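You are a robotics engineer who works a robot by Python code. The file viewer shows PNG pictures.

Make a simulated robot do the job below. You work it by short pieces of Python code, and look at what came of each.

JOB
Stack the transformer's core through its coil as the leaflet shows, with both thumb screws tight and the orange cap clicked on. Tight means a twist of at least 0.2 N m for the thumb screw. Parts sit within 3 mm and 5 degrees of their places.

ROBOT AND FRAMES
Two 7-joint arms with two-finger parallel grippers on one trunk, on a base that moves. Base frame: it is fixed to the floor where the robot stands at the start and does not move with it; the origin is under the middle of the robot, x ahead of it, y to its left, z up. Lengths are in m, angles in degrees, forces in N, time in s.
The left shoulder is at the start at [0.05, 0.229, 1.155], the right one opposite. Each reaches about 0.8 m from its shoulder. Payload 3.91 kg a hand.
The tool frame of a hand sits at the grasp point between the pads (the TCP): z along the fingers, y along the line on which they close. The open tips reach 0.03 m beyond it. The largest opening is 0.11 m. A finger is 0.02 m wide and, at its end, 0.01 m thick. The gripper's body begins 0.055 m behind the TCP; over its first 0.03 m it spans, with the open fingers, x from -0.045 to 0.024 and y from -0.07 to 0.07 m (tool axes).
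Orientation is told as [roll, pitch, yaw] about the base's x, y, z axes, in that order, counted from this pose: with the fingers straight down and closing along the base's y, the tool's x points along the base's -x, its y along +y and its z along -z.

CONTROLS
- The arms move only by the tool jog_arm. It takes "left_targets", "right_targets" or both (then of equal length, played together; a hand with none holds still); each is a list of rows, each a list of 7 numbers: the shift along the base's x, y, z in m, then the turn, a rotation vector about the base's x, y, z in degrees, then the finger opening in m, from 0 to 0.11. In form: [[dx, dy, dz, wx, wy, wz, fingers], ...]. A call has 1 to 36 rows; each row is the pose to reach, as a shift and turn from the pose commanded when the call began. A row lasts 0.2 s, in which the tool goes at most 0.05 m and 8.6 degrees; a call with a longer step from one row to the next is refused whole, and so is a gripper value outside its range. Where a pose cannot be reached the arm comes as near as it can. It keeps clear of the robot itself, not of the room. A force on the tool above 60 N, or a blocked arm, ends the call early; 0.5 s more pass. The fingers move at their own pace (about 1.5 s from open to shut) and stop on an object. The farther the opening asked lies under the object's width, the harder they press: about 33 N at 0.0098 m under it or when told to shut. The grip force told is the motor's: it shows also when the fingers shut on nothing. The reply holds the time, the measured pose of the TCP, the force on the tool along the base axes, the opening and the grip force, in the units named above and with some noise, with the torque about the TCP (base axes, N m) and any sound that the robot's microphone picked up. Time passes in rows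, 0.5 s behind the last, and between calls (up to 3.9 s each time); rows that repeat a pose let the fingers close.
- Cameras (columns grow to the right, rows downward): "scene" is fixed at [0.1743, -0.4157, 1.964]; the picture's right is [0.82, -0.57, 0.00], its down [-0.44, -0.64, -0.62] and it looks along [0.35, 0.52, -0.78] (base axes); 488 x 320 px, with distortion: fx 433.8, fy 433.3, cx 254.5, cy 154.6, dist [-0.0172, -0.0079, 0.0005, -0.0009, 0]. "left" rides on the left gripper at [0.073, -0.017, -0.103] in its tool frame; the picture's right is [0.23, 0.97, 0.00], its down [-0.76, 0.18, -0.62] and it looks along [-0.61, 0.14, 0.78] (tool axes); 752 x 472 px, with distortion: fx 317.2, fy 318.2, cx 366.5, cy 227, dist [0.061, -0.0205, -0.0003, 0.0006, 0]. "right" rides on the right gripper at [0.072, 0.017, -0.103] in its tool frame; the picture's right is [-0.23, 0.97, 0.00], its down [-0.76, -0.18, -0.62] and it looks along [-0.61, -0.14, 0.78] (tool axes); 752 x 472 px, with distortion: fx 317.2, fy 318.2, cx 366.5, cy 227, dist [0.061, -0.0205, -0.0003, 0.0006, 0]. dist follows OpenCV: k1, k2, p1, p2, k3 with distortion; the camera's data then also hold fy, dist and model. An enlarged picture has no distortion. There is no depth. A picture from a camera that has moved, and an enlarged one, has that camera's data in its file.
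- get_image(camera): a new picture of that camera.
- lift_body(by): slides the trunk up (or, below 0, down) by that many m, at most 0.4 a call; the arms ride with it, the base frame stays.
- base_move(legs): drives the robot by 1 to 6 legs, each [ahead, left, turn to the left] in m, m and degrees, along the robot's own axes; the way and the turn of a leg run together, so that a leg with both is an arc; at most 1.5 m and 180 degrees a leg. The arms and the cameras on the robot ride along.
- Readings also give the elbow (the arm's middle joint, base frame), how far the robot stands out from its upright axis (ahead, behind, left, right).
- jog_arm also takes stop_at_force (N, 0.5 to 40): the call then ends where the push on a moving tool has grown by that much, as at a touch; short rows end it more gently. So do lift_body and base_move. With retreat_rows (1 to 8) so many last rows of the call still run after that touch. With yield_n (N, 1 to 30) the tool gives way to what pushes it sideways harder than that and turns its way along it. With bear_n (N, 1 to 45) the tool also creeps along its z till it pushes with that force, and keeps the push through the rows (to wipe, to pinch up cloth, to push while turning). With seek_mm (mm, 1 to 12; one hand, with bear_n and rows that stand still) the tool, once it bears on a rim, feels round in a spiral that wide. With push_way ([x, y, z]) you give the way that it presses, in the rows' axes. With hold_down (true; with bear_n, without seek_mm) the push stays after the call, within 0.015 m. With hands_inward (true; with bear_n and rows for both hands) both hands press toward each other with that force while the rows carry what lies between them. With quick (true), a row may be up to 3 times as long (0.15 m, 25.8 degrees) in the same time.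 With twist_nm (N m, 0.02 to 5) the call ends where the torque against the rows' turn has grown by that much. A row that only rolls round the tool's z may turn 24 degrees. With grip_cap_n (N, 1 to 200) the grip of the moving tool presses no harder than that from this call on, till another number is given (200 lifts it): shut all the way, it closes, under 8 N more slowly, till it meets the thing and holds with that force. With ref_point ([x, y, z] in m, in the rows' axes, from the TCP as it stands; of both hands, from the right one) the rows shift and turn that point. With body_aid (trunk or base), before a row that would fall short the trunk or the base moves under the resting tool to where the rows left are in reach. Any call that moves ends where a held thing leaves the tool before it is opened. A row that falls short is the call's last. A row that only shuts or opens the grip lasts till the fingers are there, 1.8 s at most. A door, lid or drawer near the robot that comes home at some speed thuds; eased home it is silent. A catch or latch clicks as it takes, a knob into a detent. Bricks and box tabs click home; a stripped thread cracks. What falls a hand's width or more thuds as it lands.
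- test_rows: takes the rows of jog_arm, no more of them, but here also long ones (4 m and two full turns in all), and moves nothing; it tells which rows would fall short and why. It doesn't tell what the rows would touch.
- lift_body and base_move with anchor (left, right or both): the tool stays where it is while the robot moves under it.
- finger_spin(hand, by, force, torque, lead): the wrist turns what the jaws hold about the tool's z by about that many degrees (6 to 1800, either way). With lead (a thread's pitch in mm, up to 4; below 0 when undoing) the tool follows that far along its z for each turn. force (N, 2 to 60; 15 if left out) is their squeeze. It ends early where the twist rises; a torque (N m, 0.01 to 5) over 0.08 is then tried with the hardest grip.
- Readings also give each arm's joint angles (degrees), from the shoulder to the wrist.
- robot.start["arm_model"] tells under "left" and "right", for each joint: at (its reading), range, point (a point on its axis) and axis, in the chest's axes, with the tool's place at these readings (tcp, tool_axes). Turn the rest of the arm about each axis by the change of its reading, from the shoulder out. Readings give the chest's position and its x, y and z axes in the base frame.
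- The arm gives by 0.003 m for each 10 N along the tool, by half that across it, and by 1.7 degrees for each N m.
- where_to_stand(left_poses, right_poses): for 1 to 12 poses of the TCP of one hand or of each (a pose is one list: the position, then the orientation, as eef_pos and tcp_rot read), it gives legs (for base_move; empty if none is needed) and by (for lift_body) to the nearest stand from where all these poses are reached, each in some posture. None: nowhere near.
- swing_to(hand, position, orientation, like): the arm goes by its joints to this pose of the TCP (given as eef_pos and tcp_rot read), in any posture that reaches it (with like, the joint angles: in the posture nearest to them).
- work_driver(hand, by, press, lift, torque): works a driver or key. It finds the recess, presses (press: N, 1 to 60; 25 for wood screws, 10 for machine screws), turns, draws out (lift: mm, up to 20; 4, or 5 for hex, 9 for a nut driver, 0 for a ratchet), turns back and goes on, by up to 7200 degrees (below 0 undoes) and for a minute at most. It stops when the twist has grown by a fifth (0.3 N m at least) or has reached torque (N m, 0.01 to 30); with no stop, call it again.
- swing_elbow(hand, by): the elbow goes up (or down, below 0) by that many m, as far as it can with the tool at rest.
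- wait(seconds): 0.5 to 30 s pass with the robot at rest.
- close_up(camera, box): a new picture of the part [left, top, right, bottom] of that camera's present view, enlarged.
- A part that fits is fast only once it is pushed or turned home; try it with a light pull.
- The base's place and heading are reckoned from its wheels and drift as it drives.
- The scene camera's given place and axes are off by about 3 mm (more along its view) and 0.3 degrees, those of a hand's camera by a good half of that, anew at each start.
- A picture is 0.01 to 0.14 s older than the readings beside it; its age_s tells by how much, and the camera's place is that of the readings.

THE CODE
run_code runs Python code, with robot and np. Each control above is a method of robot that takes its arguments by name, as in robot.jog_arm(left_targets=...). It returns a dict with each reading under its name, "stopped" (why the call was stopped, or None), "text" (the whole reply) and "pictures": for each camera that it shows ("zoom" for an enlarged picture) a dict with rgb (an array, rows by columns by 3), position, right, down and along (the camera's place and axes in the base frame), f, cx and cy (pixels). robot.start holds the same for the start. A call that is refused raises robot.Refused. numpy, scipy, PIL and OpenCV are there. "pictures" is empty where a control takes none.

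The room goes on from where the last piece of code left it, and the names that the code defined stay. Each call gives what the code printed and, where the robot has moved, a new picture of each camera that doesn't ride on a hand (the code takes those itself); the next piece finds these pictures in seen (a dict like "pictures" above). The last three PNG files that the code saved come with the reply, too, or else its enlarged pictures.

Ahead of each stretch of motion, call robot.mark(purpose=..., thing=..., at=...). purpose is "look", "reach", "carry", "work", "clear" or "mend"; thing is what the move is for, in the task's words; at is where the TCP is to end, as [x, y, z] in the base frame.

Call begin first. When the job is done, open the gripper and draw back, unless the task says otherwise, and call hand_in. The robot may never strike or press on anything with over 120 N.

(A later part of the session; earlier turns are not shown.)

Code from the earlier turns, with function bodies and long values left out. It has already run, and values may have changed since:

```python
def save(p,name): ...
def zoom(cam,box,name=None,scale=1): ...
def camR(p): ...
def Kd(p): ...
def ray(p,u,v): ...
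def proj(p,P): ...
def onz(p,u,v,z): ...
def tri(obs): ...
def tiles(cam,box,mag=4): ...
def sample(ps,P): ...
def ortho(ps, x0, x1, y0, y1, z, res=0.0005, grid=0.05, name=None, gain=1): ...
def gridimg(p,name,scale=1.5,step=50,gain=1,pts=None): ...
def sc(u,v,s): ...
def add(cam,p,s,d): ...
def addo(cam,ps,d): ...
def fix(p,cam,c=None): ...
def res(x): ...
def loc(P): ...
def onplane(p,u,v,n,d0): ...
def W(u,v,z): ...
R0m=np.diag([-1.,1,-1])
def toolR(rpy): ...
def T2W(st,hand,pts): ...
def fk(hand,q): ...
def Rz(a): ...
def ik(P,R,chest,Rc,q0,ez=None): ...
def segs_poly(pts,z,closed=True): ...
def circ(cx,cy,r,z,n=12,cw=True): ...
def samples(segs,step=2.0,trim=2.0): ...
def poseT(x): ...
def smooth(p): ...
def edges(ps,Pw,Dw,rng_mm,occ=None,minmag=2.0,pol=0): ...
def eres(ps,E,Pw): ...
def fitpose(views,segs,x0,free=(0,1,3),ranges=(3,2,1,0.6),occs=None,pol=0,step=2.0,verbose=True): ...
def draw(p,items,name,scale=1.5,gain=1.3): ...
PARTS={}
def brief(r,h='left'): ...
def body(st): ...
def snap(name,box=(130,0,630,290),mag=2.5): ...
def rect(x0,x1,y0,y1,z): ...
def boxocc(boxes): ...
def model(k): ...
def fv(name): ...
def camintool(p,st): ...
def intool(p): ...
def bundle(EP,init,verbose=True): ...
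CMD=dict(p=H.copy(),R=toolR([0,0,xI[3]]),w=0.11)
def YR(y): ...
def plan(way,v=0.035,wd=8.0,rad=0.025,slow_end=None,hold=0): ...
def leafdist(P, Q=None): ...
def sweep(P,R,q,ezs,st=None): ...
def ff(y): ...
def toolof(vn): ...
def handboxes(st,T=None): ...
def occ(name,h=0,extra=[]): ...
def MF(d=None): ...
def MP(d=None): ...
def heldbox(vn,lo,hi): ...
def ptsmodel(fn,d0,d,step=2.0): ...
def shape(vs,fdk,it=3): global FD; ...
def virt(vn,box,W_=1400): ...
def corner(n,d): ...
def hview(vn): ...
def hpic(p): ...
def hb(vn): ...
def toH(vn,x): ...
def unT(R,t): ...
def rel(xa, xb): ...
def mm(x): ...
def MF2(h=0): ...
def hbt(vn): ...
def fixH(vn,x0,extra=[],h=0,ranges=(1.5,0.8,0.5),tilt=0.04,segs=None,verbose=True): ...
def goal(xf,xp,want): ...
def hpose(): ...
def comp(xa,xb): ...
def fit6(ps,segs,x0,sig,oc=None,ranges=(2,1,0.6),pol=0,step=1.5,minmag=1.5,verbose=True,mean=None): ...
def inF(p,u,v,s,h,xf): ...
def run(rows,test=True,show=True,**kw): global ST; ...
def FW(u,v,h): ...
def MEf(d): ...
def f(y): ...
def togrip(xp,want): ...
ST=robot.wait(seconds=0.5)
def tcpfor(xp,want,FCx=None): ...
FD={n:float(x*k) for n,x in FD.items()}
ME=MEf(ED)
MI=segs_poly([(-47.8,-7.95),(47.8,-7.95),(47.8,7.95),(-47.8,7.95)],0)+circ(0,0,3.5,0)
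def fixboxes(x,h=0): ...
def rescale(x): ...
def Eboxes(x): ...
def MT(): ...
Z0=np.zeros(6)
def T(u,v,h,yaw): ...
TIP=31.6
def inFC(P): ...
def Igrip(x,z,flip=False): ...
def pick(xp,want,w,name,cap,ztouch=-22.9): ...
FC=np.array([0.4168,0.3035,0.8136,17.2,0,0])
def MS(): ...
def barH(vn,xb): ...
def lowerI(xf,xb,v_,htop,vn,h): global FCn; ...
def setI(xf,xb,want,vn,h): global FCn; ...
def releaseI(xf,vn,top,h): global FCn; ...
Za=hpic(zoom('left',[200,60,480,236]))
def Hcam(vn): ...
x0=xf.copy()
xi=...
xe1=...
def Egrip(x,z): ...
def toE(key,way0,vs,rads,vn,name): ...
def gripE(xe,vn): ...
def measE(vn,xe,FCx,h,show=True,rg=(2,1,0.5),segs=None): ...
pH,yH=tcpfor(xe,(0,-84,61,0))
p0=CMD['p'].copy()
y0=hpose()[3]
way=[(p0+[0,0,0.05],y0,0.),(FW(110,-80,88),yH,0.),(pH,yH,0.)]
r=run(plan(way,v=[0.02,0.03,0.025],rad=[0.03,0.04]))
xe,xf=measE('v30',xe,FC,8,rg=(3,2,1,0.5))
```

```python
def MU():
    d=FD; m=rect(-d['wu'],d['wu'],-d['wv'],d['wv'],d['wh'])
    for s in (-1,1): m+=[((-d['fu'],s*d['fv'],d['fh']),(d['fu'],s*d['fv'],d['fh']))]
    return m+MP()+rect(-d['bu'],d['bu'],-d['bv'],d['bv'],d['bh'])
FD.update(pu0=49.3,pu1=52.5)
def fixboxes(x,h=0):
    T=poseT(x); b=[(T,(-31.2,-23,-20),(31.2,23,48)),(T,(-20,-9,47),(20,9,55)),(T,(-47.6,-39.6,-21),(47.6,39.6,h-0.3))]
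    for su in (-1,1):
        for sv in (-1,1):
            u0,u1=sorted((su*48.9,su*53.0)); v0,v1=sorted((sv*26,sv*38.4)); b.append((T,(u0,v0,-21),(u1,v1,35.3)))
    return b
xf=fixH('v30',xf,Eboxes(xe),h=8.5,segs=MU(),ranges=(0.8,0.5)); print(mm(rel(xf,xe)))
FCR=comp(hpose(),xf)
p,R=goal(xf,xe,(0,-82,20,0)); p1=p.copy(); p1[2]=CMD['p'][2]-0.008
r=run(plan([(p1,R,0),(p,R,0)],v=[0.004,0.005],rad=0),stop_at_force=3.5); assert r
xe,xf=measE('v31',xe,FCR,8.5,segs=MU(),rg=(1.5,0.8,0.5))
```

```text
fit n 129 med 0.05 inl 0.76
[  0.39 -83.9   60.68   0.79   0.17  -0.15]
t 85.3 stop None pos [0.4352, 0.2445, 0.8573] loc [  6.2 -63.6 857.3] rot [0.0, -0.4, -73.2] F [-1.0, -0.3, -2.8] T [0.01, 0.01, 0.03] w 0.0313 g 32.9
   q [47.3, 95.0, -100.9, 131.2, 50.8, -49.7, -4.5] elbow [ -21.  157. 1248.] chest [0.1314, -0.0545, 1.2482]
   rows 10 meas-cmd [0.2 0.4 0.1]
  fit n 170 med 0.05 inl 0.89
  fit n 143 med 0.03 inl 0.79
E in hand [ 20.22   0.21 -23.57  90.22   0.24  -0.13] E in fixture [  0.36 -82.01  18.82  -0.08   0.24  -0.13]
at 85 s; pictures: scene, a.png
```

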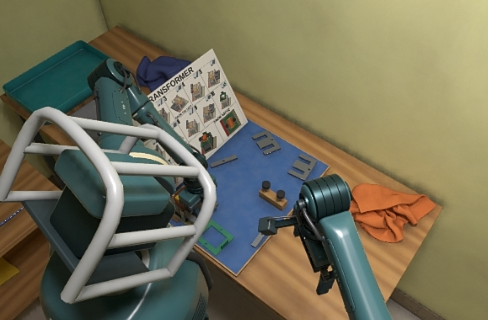

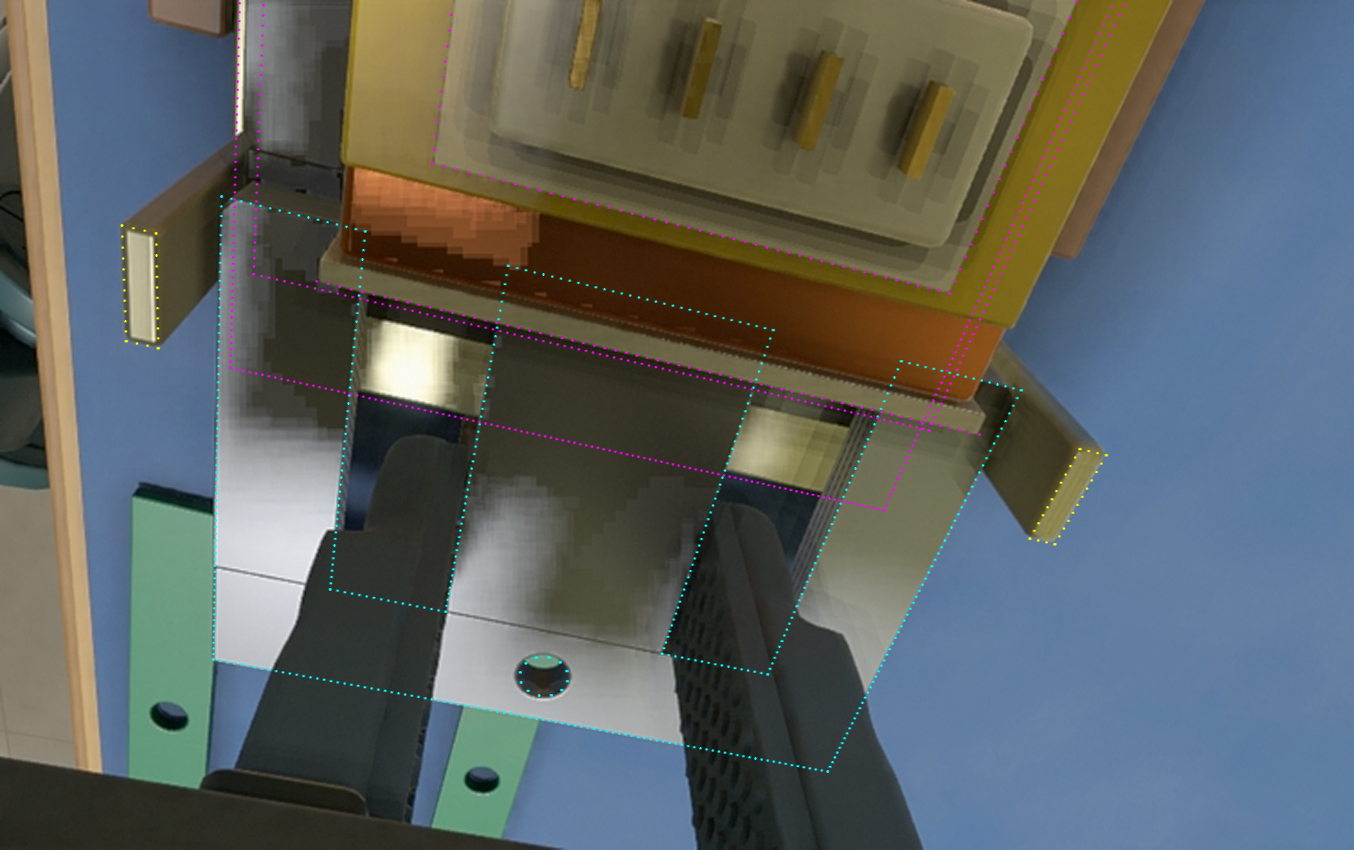

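```python
FCR=comp(hpose(),xf)
way=[(*goal(xf,xe,(0.1,-81,18.8,0)),0),(*goal(xf,xe,(0.05,-73,18.8,0)),0),(*goal(xf,xe,(0,-55.3,17.8,0)),0),(*goal(xf,xe,(0,-55.3,16.1,0)),0)]
r=run(plan(way,v=[0.002,0.003,0.0045,0.001],rad=0.002),stop_at_force=7); assert r
xe,xf=measE('v32',xe,FCR,8.5,segs=MU(),rg=(1.5,0.8,0.5))
```

```text
t 87.5 stop None pos [0.4271, 0.2697, 0.8546] loc [  6.  -37.1 854.6] rot [0.0, -0.3, -73.2] F [-0.6, -0.5, -1.4] T [0.02, 0.0, 0.01] w 0.0313 g 32.3
   q [45.5, 98.9, -101.9, 129.8, 51.4, -45.2, -8.6] elbow [ -38.  164. 1264.] chest [0.1314, -0.0545, 1.2482]
   rows 10 meas-cmd [0.1 0.  0.1]
  fit n 109 med 0.04 inl 0.85
  fit n 187 med 0.05 inl 0.89
E in hand [ 20.28   0.17 -23.67  90.18   0.28  -0.06] E in fixture [  0.24 -54.52  16.98   0.01   0.27  -0.07]
at 88 s; pictures: scene, a.png
```

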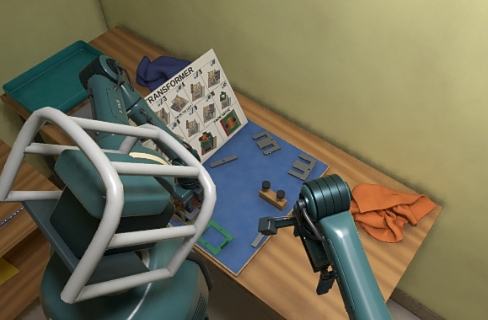

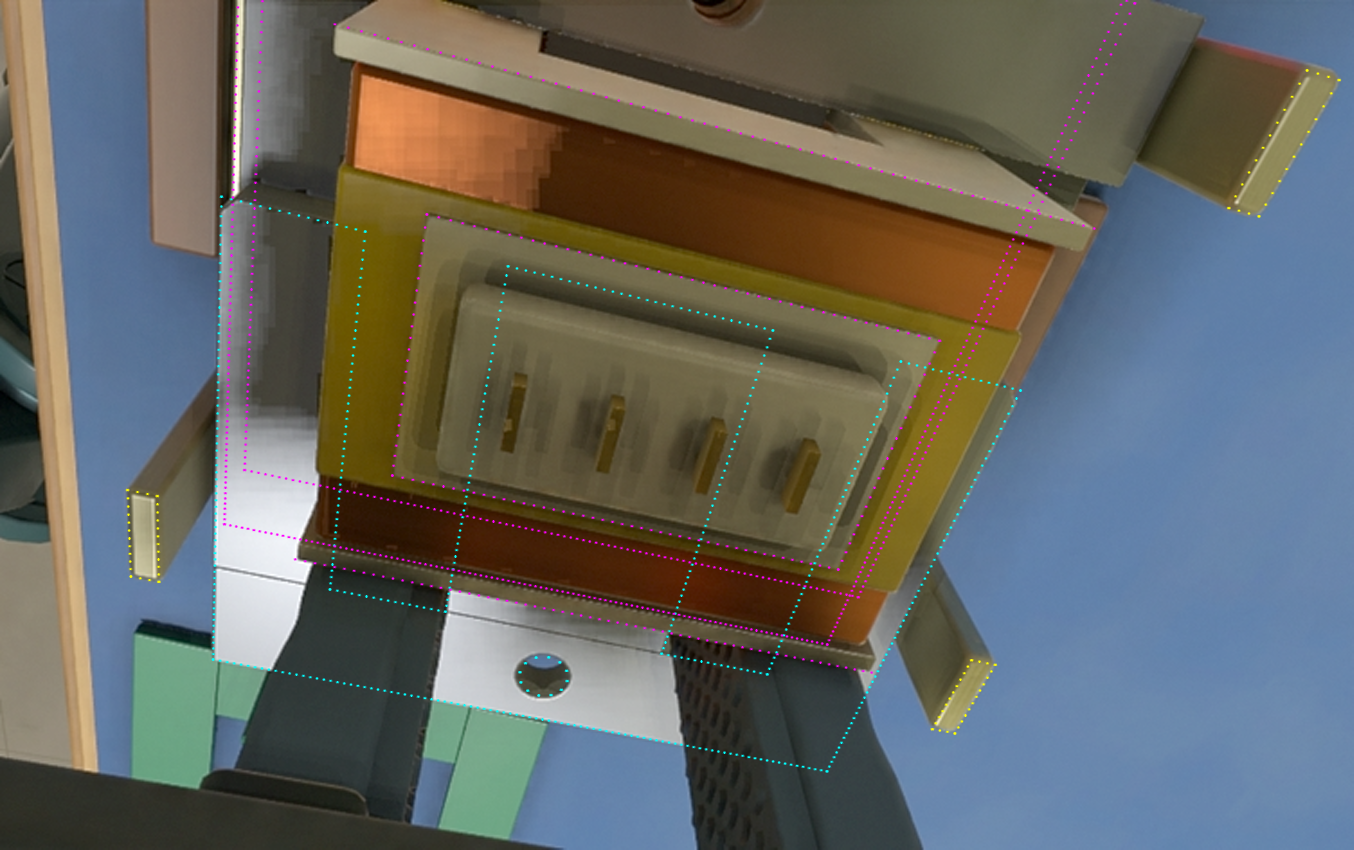

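```python
def pushE(xf,s,hbot,hlow,vn,name):
    """s=+1 red side, -1 right side; hbot: height of the plate's underside"""
    global FCp
    FCp=comp(hpose(),xf); yw=90*s; cur=rel(xf,Z0)*1000
    G=lambda u,v,h:goal(xf,Z0,(u,v,h,yw))
    CMD['w']=0.038
    way=[(*G(cur[0],cur[1]+0.7*s,TIP+hbot+13),0.038),(*G(0,75.5*s,TIP+hbot+13),0.05),(*G(0,75.3*s,TIP+hbot+3),0.05)]
    rows=[[0,0,0,0,0,0,0.038]]+plan(way,v=[0.007,0.013,0.005],rad=0.003)
    way2=[(*G(0,64*s,TIP+hbot+2.5),0.05),(*G(0,55*s,TIP+hlow),0.05),(*G(0,52*s,TIP+hlow),0.05),(*G(0,48.8*s,TIP+hlow),0.05)]
    robot.mark(purpose='reach',thing='back of the '+name,at=list(way[-1][0]))
    r=run(rows); assert r and not r['stopped']
    robot.mark(purpose='work',thing='push the '+name+' home',at=list(way2[-1][0]))
    r=run(plan(way2,v=[0.004,0.004,0.002,0.001],rad=0.001),stop_at_force=7); assert r
    snap(vn,(150,0,650,290))
    xf=fixH(vn,rel(hpose(),FCp),[],h=hbot+8,segs=MU(),ranges=(2,1,0.5)); print('tcp in fixture',mm(rel(xf,Z0)))
    xp=fit6(hview(vn),ME,comp(xf,np.array([0,0.032*s,(hbot+8.4)/1000,90+90*s,0,0])),[2,2,0.01,2,0.01,0.01],oc=lambda x:boxocc(hb(vn)+fixboxes(xf)),pol=0,ranges=(1.5,0.8,0.5)); print('E',mm(rel(xf,xp)))
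    Za=hpic(zoom('left',[170,0,650,300])); draw(Za,[(ME,xp,(0,255,255)),(MU(),xf,(255,0,255))],'a.png',1.8,gain=1.3)
    return xf
xf=pushE(xf,-1,8.6,-3,'v33','second E plate')
```

```text
t 90.1 stop None pos [0.4383, 0.2305, 0.858] loc [  4.9 -77.9 858. ] rot [0.0, -0.1, -73.2] F [0.4, 0.9, 0.4] T [-0.02, 0.02, 0.0] w 0.0503 g 0.0
   q [46.3, 92.5, -98.9, 131.7, 50.2, -52.0, -1.9] elbow [ -16.  153. 1239.] chest [0.1313, -0.0546, 1.2482]
   rows 9 meas-cmd [-0.2  0.3  1. ]
t 92.9 stop None pos [0.4311, 0.256, 0.8429] loc [  5.7 -51.4 842.9] rot [0.0, -0.2, -73.2] F [0.2, -1.4, 0.2] T [-0.01, 0.02, 0.03] w 0.0503 g 0.0
   q [43.9, 94.6, -100.8, 128.8, 48.8, -46.4, -4.2] elbow [ -23.  153. 1249.] chest [0.1313, -0.0546, 1.2482]
   rows 13 meas-cmd [0.1 0.4 0.5]
  fit n 192 med 0.06 inl 0.73
tcp in fixture [ -0.47 -50.02  28.35 -90.26   0.01  -0.01]
  fit n 66 med 0.02 inl 0.88
E [  0.26 -31.81  17.    -0.16   0.    -0.  ]
at 93 s; pictures: scene, a.png
```

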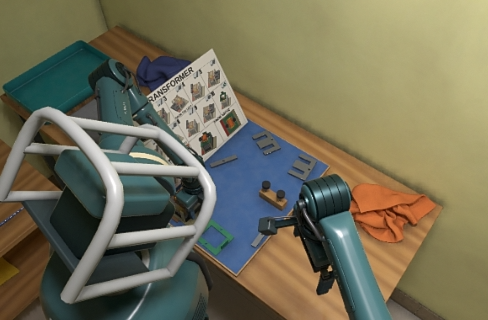

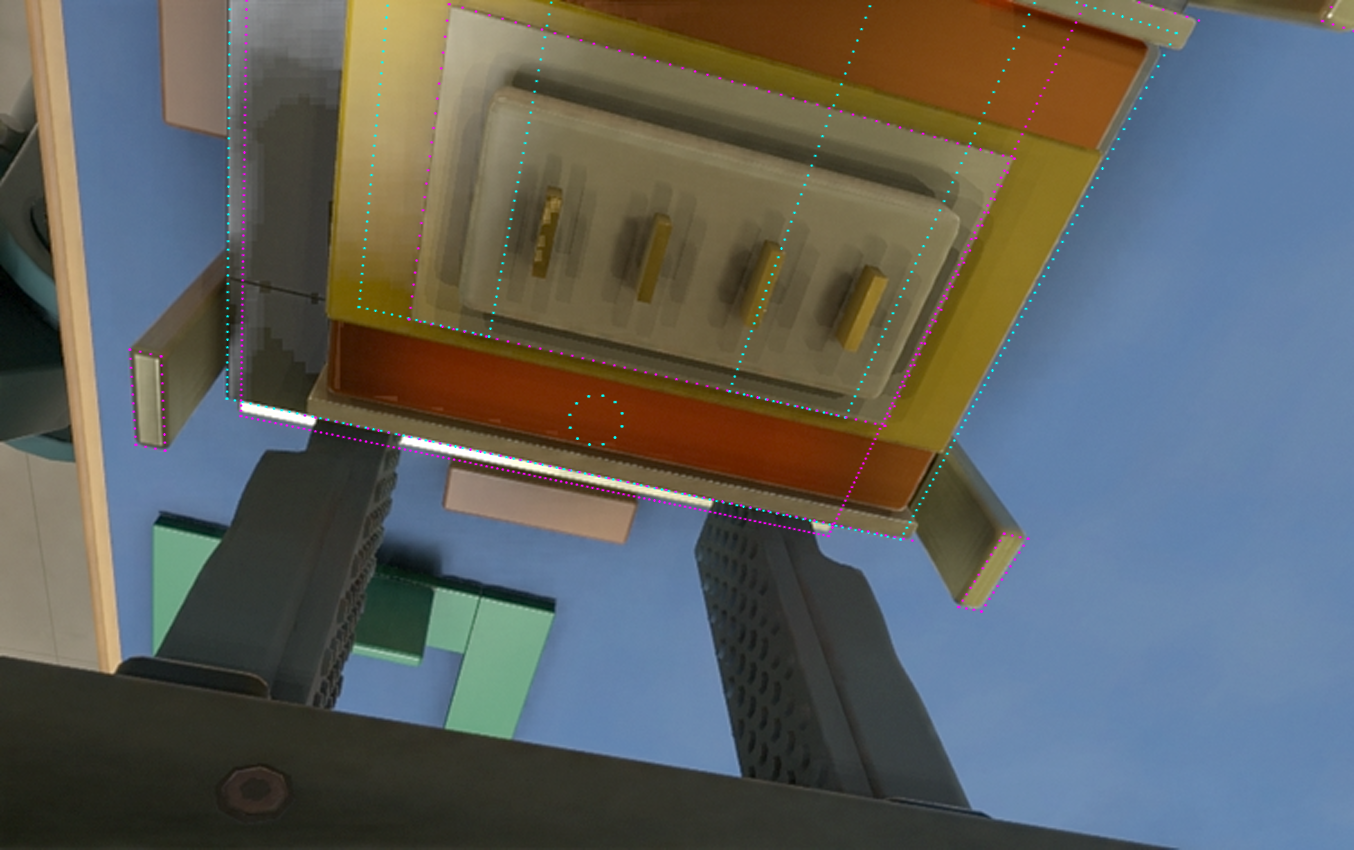

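```python
def toI(key,way0,vs,rads,vn,name,zh=0.862):
    pI,yI=Igrip(PARTS[key],zh)
    rows=plan(way0+[(pI+[0,0,0.02],yI,0.026),(pI,yI,0.026)],v=vs+[0.04,0.012],rad=rads+[0.015])
    robot.mark(purpose='reach',thing=name,at=[pI[0],pI[1],0.822])
    r=run(rows); assert r
    snap(vn,(250,40,560,290))
    xb=fit6(hview(vn),MI,rel(hpose(),PARTS[key]),[8,8,2,3,0.04,0.04],oc=lambda x:boxocc(hb(vn)),pol=1,ranges=(4,2,1,0.6)); print('bar in hand',mm(xb))
    Za=hpic(zoom('left',[250,60,600,280])); draw(Za,[(MI,xb,(255,0,255))],'a.png',1.5,gain=1.3)
    return xb
G=lambda u,v,h,yw:goal(xf,Z0,(u,v,h,yw))
xb=toI('I1',[(*G(0,-56,TIP-2,-90),0.05),(*G(5,-62,TIP+46,-90),0.04),(*G(95,-45,TIP+50,-50),0.026)],[0.005,0.02,0.035],[0.003,0.012,0.04],'v34','third I bar (step 6)')
```

```text
t 96.2 stop None pos [0.5599, 0.3925, 0.8623] loc [169.5  40.2 862.3] rot [-0.2, 0.2, -9.0] F [-1.1, 0.2, -0.4] T [0.0, 0.01, -0.04] w 0.0261 g 0.0
   q [51.9, 95.5, -93.4, 95.9, 89.6, -48.7, 9.4] elbow [ -27.  157. 1251.] chest [0.133, -0.054, 1.2462]
   rows 15 meas-cmd [1.7 0.6 0.3]
  fit n 132 med 0.01 inl 0.91
bar in hand [ 43.1    1.33 -63.06  -0.18   0.     0.  ]
at 96 s; pictures: scene, a.png
```

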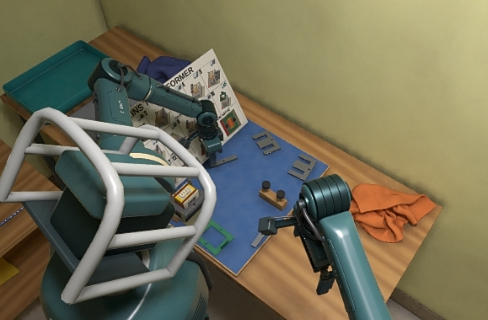

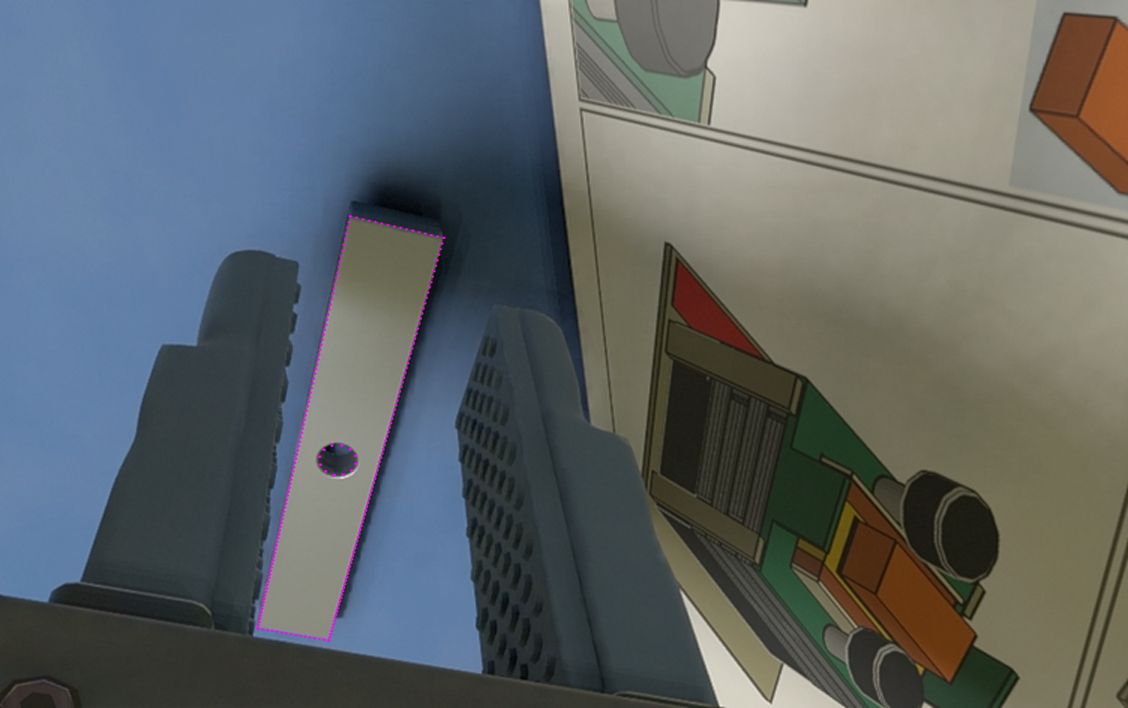

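```python
def gripI(xb,vn):
    r=pick(xb,(45,0,0),0.026,'I',22,ztouch=-22.3)
    snap(vn+'a',(250,60,560,290))
    xb=fit6(hview(vn+'a'),MI,[0.045,0,-0.0233,0],[3,3,0.3,3,0.04,0.04],oc=lambda x:boxocc(hbt(vn+'a')),pol=1,ranges=(2,1,0.6)); print('bar in hand',mm(xb))
    r=run([[0,0,0,0,0,0,0.0]]*2,grip_cap_n=22); assert r and 0.0145<r['left_gripper_width']<0.0165
    xb[1]=0; xb[3]=0.1; return xb
def measI(vn,xb,FCx,h,box=(250,60,600,280),rg=(2.5,1.5,0.8,0.5)):
    snap(vn,(130,20,620,290)); x0=rel(hpose(),FCx); x0[4:]=0
    a,hh,e=barH(vn,xb)
    xf=fixH(vn,x0,[(poseT(xb),(-49,-9,-9),(49,9,1))],h=h,segs=MS(),ranges=rg); print('bar',mm(rel(xf,xb)))
    Za=hpic(zoom('left',list(box))); draw(Za,[(MS(),xf,(255,0,255)),(MP(),xf,(255,255,0)),(MI,xb,(0,255,255))],'a.png',1.8,gain=1.6)
    return xf
xb=gripI(xb,'v35')
pH,yH=tcpfor(xb,(-1.0,-35.5,49,0)); p0=CMD['p'].copy(); y0=hpose()[3]
way=[(p0+[0,0,0.035],y0,0.),(FW(110,-45,75),yH-5,0.),(FW(-42,-62,75),yH,0.),(pH,yH,0.)]
robot.mark(purpose='carry',thing='third I bar to the right side of the coil (step 6)',at=list(FW(-45,-32,48)))
r=run(plan(way,v=[0.02,0.03,0.03,0.012],rad=[0.02,0.04,0.012])); assert r and not r['stopped']
xf=measI('v36',xb,FC,17)
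```

```text
t 98.7 stop None pos [0.557, 0.395, 0.8211] loc [167.5  43.5 821.1] rot [-0.1, 0.0, -9.2] F [0.4, -0.1, 0.6] T [0.01, -0.02, -0.02] w 0.0261 g 0.1
   q [48.6, 90.5, -96.1, 90.5, 90.2, -42.5, 8.8] elbow [  -7.  146. 1232.] chest [0.1328, -0.0542, 1.2463]
   rows 11 meas-cmd [ 0.5  1.4 -0.1]
  fit n 76 med 0.05 inl 0.97
bar in hand [ 45.42  -0.81 -23.26  -0.08   0.     0.  ]
t 99.8 stop None pos [0.5552, 0.3942, 0.8223] loc [165.5  43.3 822.3] rot [0.0, 0.0, -9.1] F [0.4, 0.1, 2.1] T [0.0, 0.02, 0.0] w 0.0153 g 19.9
   q [48.5, 90.6, -96.1, 90.8, 89.6, -42.4, 9.5] elbow [  -6.  143. 1234.] chest [0.1327, -0.0542, 1.2463]
   rows 2 meas-cmd [-1.3  0.6  1.1]
t 103.0 stop None pos [0.3822, 0.2568, 0.886] loc [-40.7 -36.  886. ] rot [-0.1, -0.1, 17.6] F [-0.4, 0.5, -0.3] T [-0.03, 0.04, 0.0] w 0.0153 g 20.6
   q [42.9, 105.8, -102.5, 141.5, 43.9, -47.3, 88.7] elbow [ -60.  175. 1291.] chest [0.1321, -0.054, 1.2458]
   rows 14 meas-cmd [-0.7  0.9  0.1]
bar: sides [ 45.42  -0.12 -23.26  -0.14   0.     0.  ] hole x 45.77 end x 46.49
  fit n 257 med 0.18 inl 0.60
bar [ -1.6  -35.3   49.29   0.64  -0.    -0.01]
at 103 s; pictures: scene, a.png
```

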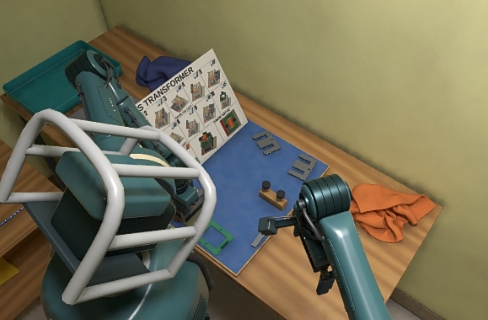

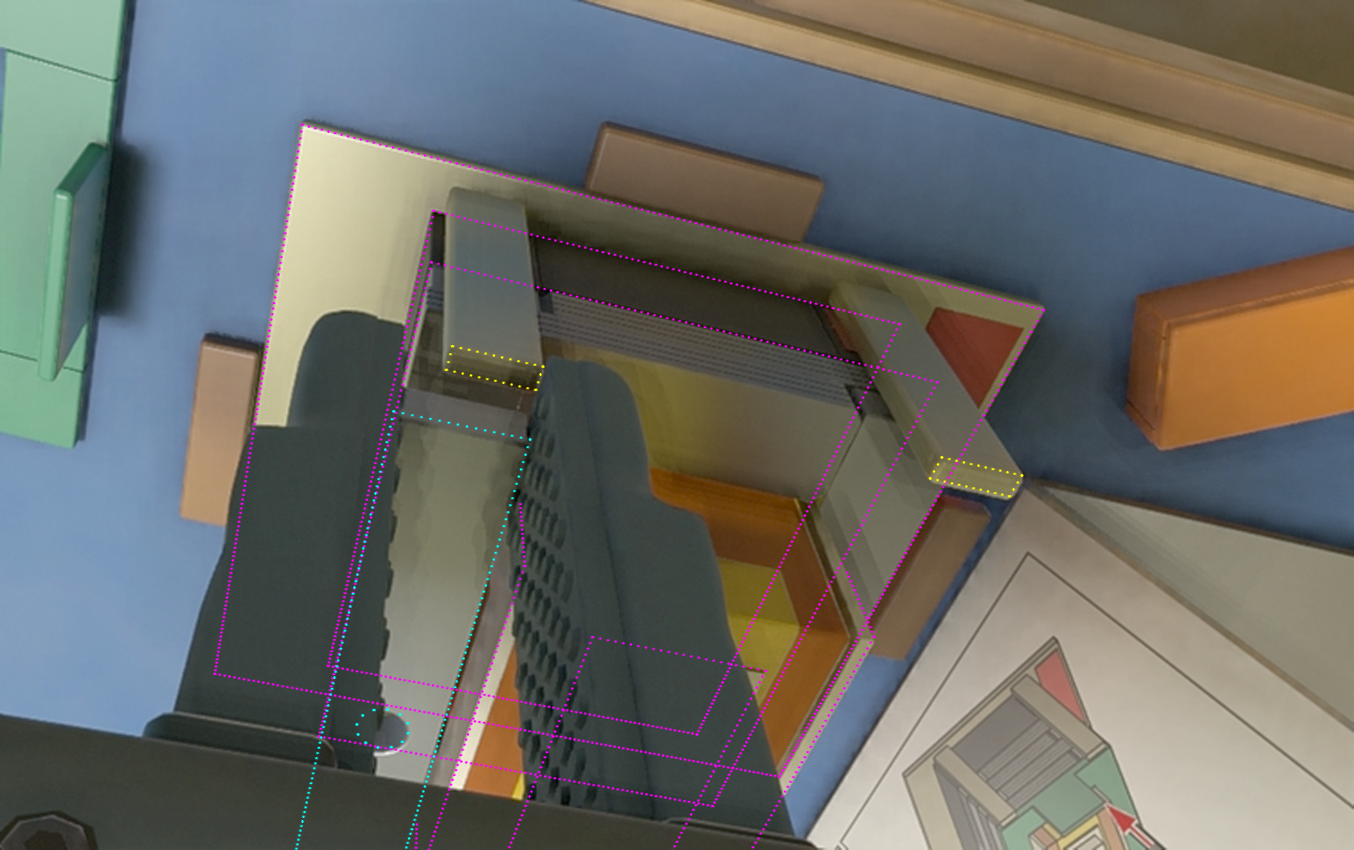

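```python
xb=np.array([0.04615,-0.0001,-0.0233,-0.1,0,0])
xf=lowerI(xf,xb,-32.4,26.8,'v37',17)
def endcheck(xf,xb,box=(335,125,460,204)):
    Zc=hpic(zoom('left',list(box))); st=[((-48,-40,h),(-48,40,h)) for h in (0,8.5,17,25.3,33.6)]
    draw(Zc,[(st,xf,(255,0,255)),(MI+[((-48,-8,-8.2),(-48,8,-8.2))],xb,(0,255,255))],'a.png',2,gain=1.8); return Zc
Zc=endcheck(xf,xb)
```

```text
t 105.1 stop None pos [0.3817, 0.2598, 0.8642] loc [-40.3 -33.  864.2] rot [-0.1, -0.1, 17.0] F [-2.6, -1.4, -0.2] T [-0.01, 0.03, -0.01] w 0.0153 g 20.6
   q [41.9, 102.2, -104.7, 137.8, 40.4, -45.2, 90.8] elbow [ -50.  168. 1278.] chest [0.1317, -0.0541, 1.2458]
   rows 9 meas-cmd [-1.1  0.4  0.8]
  fit n 189 med 0.15 inl 0.63
bar [ -0.19 -32.48  26.59  -0.11  -0.    -0.01]
at 105 s; pictures: scene, a.png
```

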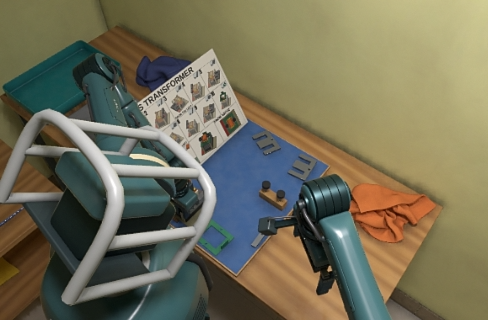

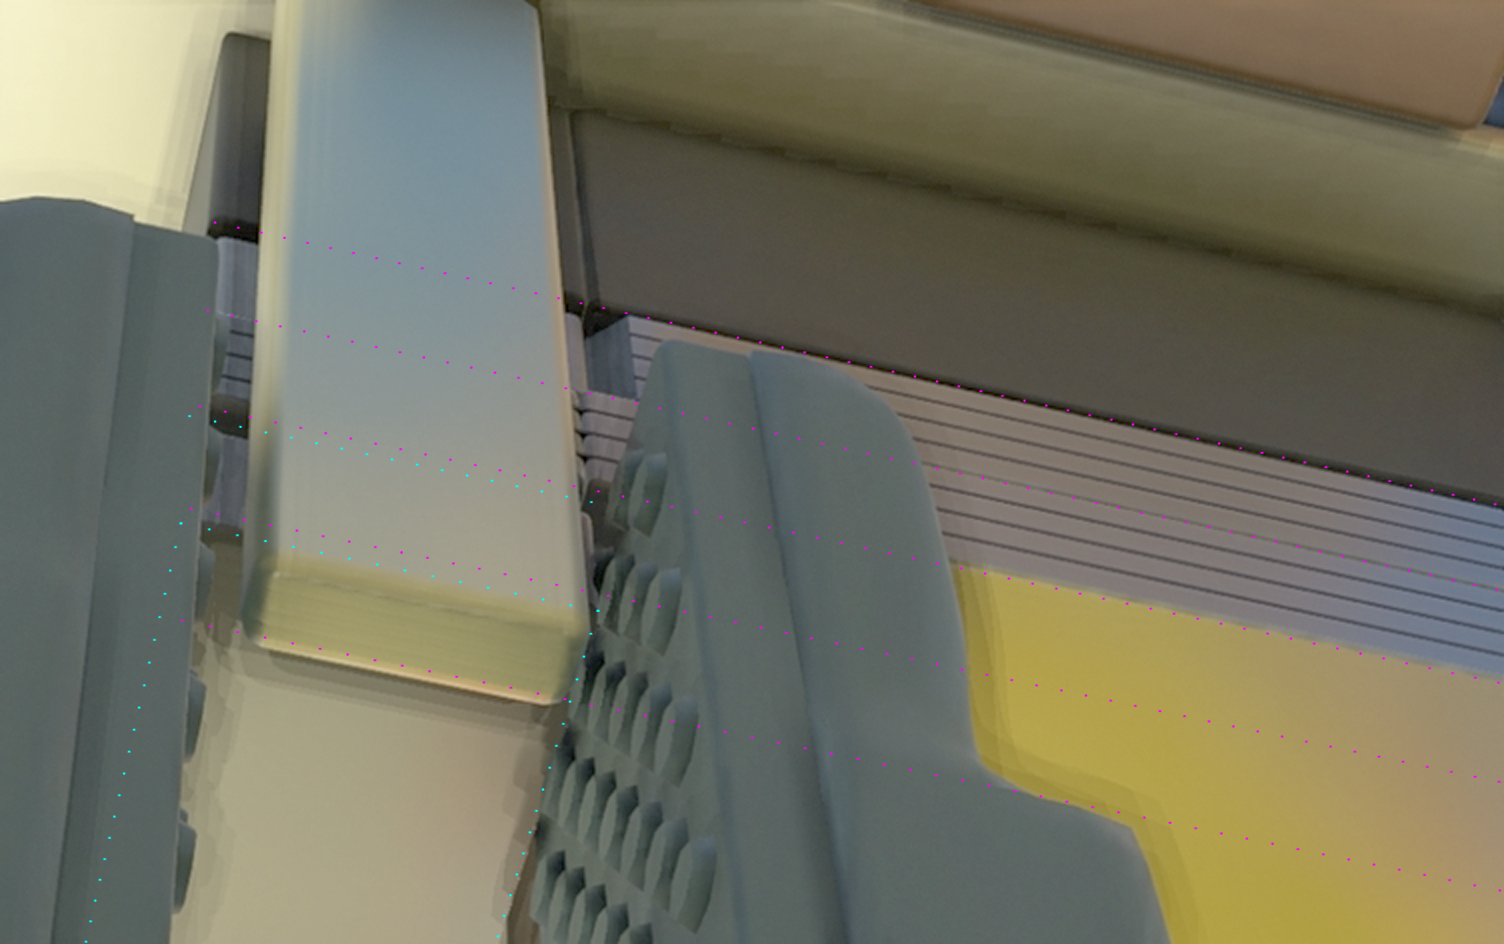

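```python
xf=setI(xf,xb,(-0.8,-31.9,24.8,0),'v38',17)
Zc=endcheck(xf,xb)
```

```text
t 106.1 stop None pos [0.3818, 0.2589, 0.8624] loc [-40.5 -33.9 862.4] rot [0.0, -0.1, 16.9] F [-1.0, 0.5, 0.5] T [-0.05, 0.05, -0.01] w 0.0153 g 20.3
   q [41.8, 102.0, -104.9, 137.6, 39.9, -45.1, 91.1] elbow [ -47.  170. 1274.] chest [0.132, -0.0541, 1.2458]
   rows 4 meas-cmd [-0.3 -0.8  0.8]
  fit n 193 med 0.15 inl 0.63
bar [ -0.17 -32.43  25.1   -0.15  -0.01  -0.02]
at 106 s; pictures: scene, a.png
```

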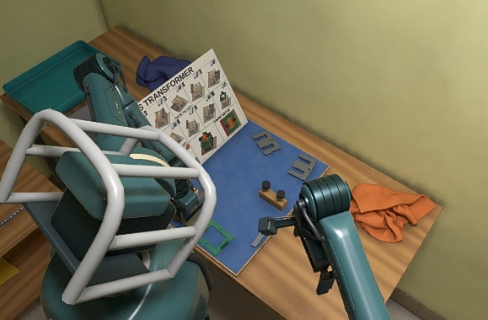

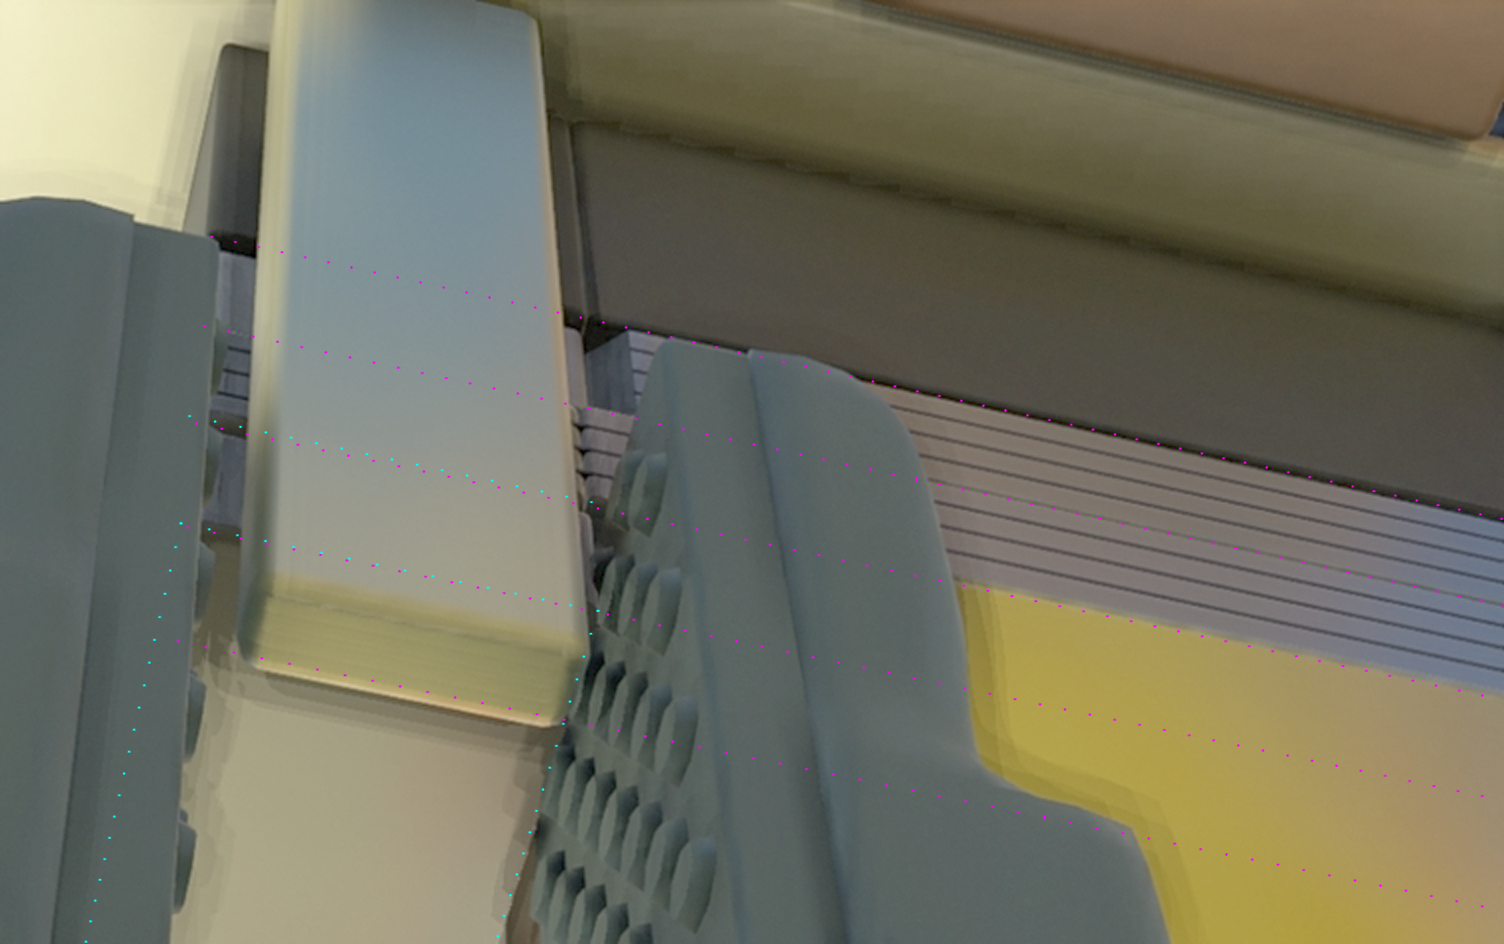

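```python
xf=releaseI(xf,'v39',(-38,-50,TIP+50,0),25)
xi=fit6(hview('v39'),MI,comp(xf,np.array([0,-0.0323,0.0253,0,0,0])),[2,2,0.01,2,0.01,0.01],oc=lambda x:boxocc(hb('v39')+fixboxes(xf)),pol=0,ranges=(1,0.6)); print('bar',mm(rel(xf,xi)))
Za=hpic(zoom('left',[310,80,560,237])); draw(Za,[(MS(),xf,(255,0,255)),(MI,xi,(0,255,255))],'b.png',1.8,gain=1.5)
def toEfar(key,way0,vs,rads,vn,name,dz=0.07):
    global ST
    pE,yE=Egrip(PARTS[key],0.843+dz)
    rows=plan(way0+[(pE,yE,0.038)],v=vs+[0.04],rad=rads)
    robot.mark(purpose='reach',thing=name,at=[pE[0],pE[1],0.822])
    r=run(rows); assert r and not r['stopped']
    ST=robot.lift_body(by=-dz); brief(ST); assert not ST['stopped']; CMD['p']=CMD['p']-[0,0,dz]
    snap(vn,(170,0,620,290))
    xe=fit6(hview(vn),ME,rel(hpose(),PARTS[key]),[6,6,4,3,0.2,0.2],oc=lambda x:boxocc(hb(vn)),pol=1,ranges=(4,2,1,0.6)); print('E in hand',mm(xe))
    Za=hpic(zoom('left',[200,20,600,271])); draw(Za,[(ME,xe,(255,0,255))],'a.png',1.5,gain=1.3)
    return xe
xe=toEfar('E1',[(FW(40,-62,92),10,0.038)],[0.035],[0.03],'v40','third E plate (step 7)')
```

```text
t 108.0 stop None pos [0.3964, 0.2455, 0.8955] loc [-30.6 -51.  895.5] rot [-0.2, -0.1, 17.1] F [-0.3, 0.1, -0.4] T [0.02, -0.03, 0.01] w 0.0396 g 0.0
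   q [43.4, 104.7, -98.2, 142.1, 48.5, -50.7, 87.1] elbow [ -58.  171. 1287.] chest [0.1322, -0.0541, 1.2458]
   rows 6 meas-cmd [1.2 0.3 0.7]
  fit n 411 med 0.11 inl 0.76
  fit n 107 med 0.03 inl 0.93
bar [  0.17 -32.51  25.3   -0.27   0.    -0.  ]
t 111.0 stop None pos [0.7761, 0.3695, 0.9137] loc [368.9 -46.5 913.7] rot [-0.1, -0.1, -5.2] F [0.9, 0.5, 0.0] T [-0.01, -0.02, 0.03] w 0.0378 g 0.0
   q [66.9, 59.0, -78.6, 39.9, 89.2, -75.5, -7.4] elbow [  81.   13. 1178.] chest [0.132, -0.0533, 1.245]
   rows 12 meas-cmd [ 1.4 -0.2  0.7]
t 112.4 stop None pos [0.7761, 0.3699, 0.845] loc [369.  -46.1 845. ] rot [0.0, -0.1, -5.1] F [0.5, -1.0, -0.1] T [0.0, 0.02, 0.01] w 0.0378 g 0.0
   q [67.0, 59.1, -79.1, 39.9, 89.5, -75.3, -7.3] elbow [  83.   10. 1109.] chest [0.1312, -0.0535, 1.1758]
  fit n 247 med 0.03 inl 0.96
E in hand [ 18.08   1.85 -45.95  89.35   0.03  -0.04]
at 112 s; pictures: scene, b.png, a.png
```

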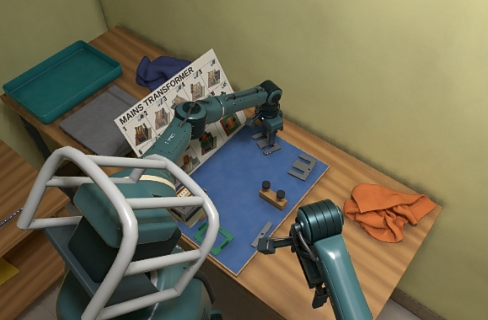

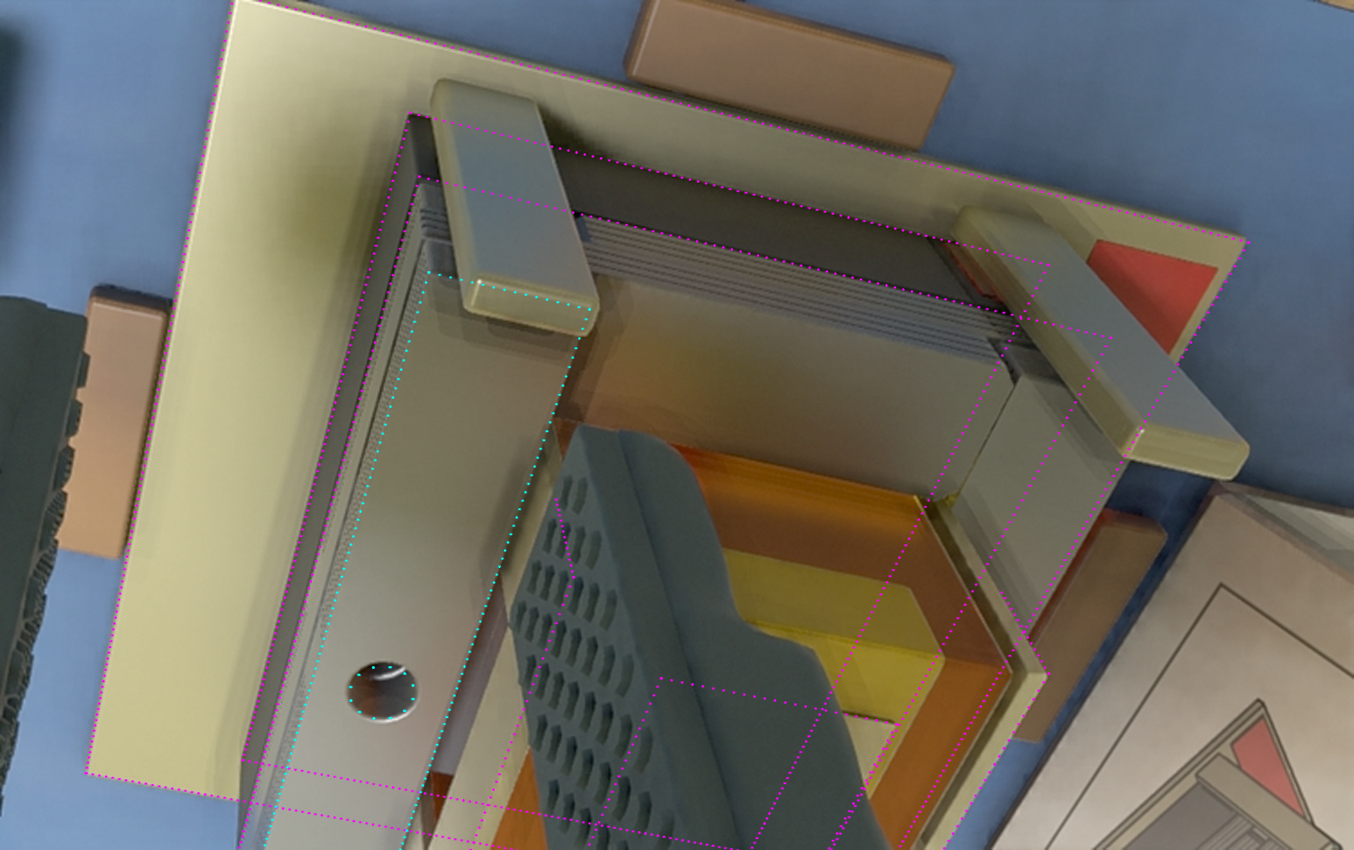

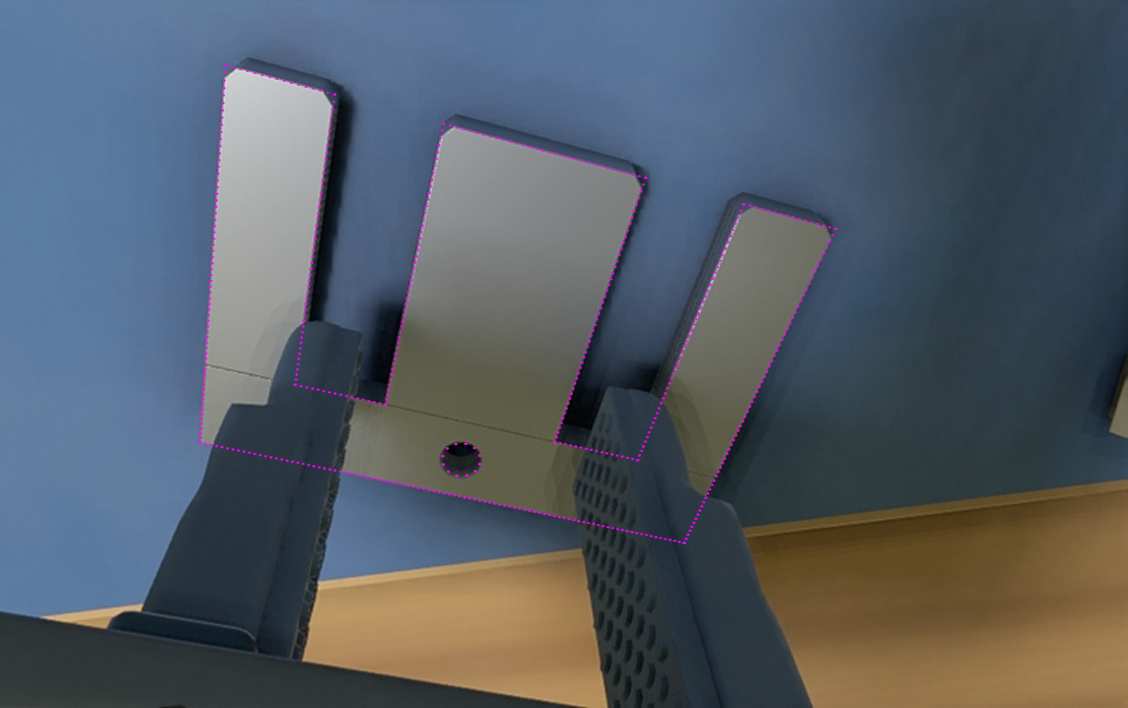

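```python
xe=gripE(xe,'v41')
robot.mark(purpose='carry',thing='third E plate into the coil from the red side (step 7)',at=list(FW(0,35,48)))
ST=robot.lift_body(by=0.075); brief(ST); assert not ST['stopped']; CMD['p']=CMD['p']+[0,0,0.075]
pH,yH=tcpfor(xe,(0,84,61,180)); y0=hpose()[3]
way=[(FW(110,0,101),yH-12,0.),(FW(5,60,100),yH,0.),(pH,yH,0.)]
r=run(plan(way,v=[0.035,0.03,0.008],rad=[0.05,0.008])); assert r and not r['stopped']
xe,xf=measE('v42',xe,FC,17,segs=MU(),rg=(3,2,1,0.5))
```

```text
t 114.8 stop stopped in row 8 (left hand): the force on the tool changed by as much as was asked; the commanded pose now lies on the row's line, as far along as the tool got pos [0.7749, 0.3713, 0.8212] loc [368.3 -44.4 821.2] rot [-0.1, -0.1, -6.3] F [-0.1, 1.2, -0.5] T [0.01, -0.01, -0.02] w 0.0378 g 0.0
   q [64.5, 56.8, -78.4, 35.9, 90.1, -73.0, -10.4] elbow [  87.    3. 1099.] chest [0.1313, -0.0535, 1.1758]
   rows 8 meas-cmd [ 1.6 -0.6 -0. ]
t 115.5 stop None pos [0.7749, 0.3715, 0.8213] loc [368.3 -44.2 821.3] rot [-0.1, -0.1, -6.2] F [-0.2, -0.5, 0.9] T [0.03, -0.05, 0.01] w 0.0316 g 32.9
   q [64.5, 56.8, -78.4, 36.0, 90.0, -73.0, -10.4] elbow [  87.    3. 1099.] chest [0.1313, -0.0535, 1.1758]
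   rows 2 meas-cmd [ 1.6 -0.4  0.1]
  fit n 227 med 0.04 inl 0.93
E in hand [ 19.37   0.14 -23.25  90.21   0.06  -0.05]
t 117.0 stop None pos [0.7738, 0.3722, 0.8957] loc [367.5 -43.2 895.7] rot [-0.1, 0.0, -6.2] F [-0.6, 1.5, -2.4] T [-0.01, 0.0, 0.0] w 0.0315 g 32.5
   q [64.0, 56.9, -77.4, 36.3, 89.4, -73.2, -10.2] elbow [  84.    2. 1172.] chest [0.133, -0.0533, 1.25]
t 121.4 stop None pos [0.4002, 0.3646, 0.8986] loc [  8.8  61.5 898.6] rot [-0.1, -0.1, 107.5] F [-0.4, 0.4, -3.3] T [0.04, -0.02, 0.01] w 0.0315 g 33.1
   q [46.3, 117.6, -104.3, 126.9, 69.1, -36.0, 142.9] elbow [-111.  186. 1334.] chest [0.132, -0.054, 1.25]
   rows 20 meas-cmd [ 2.4 -0.7  0.8]
  fit n 226 med 0.04 inl 0.92
  fit n 121 med 0.04 inl 0.75
E in hand [ 19.42   0.07 -23.26  90.14   0.09   0.05] E in fixture [   0.99   83.23   60.14 -179.8     0.09    0.05]
at 121 s; pictures: scene, a.png
```

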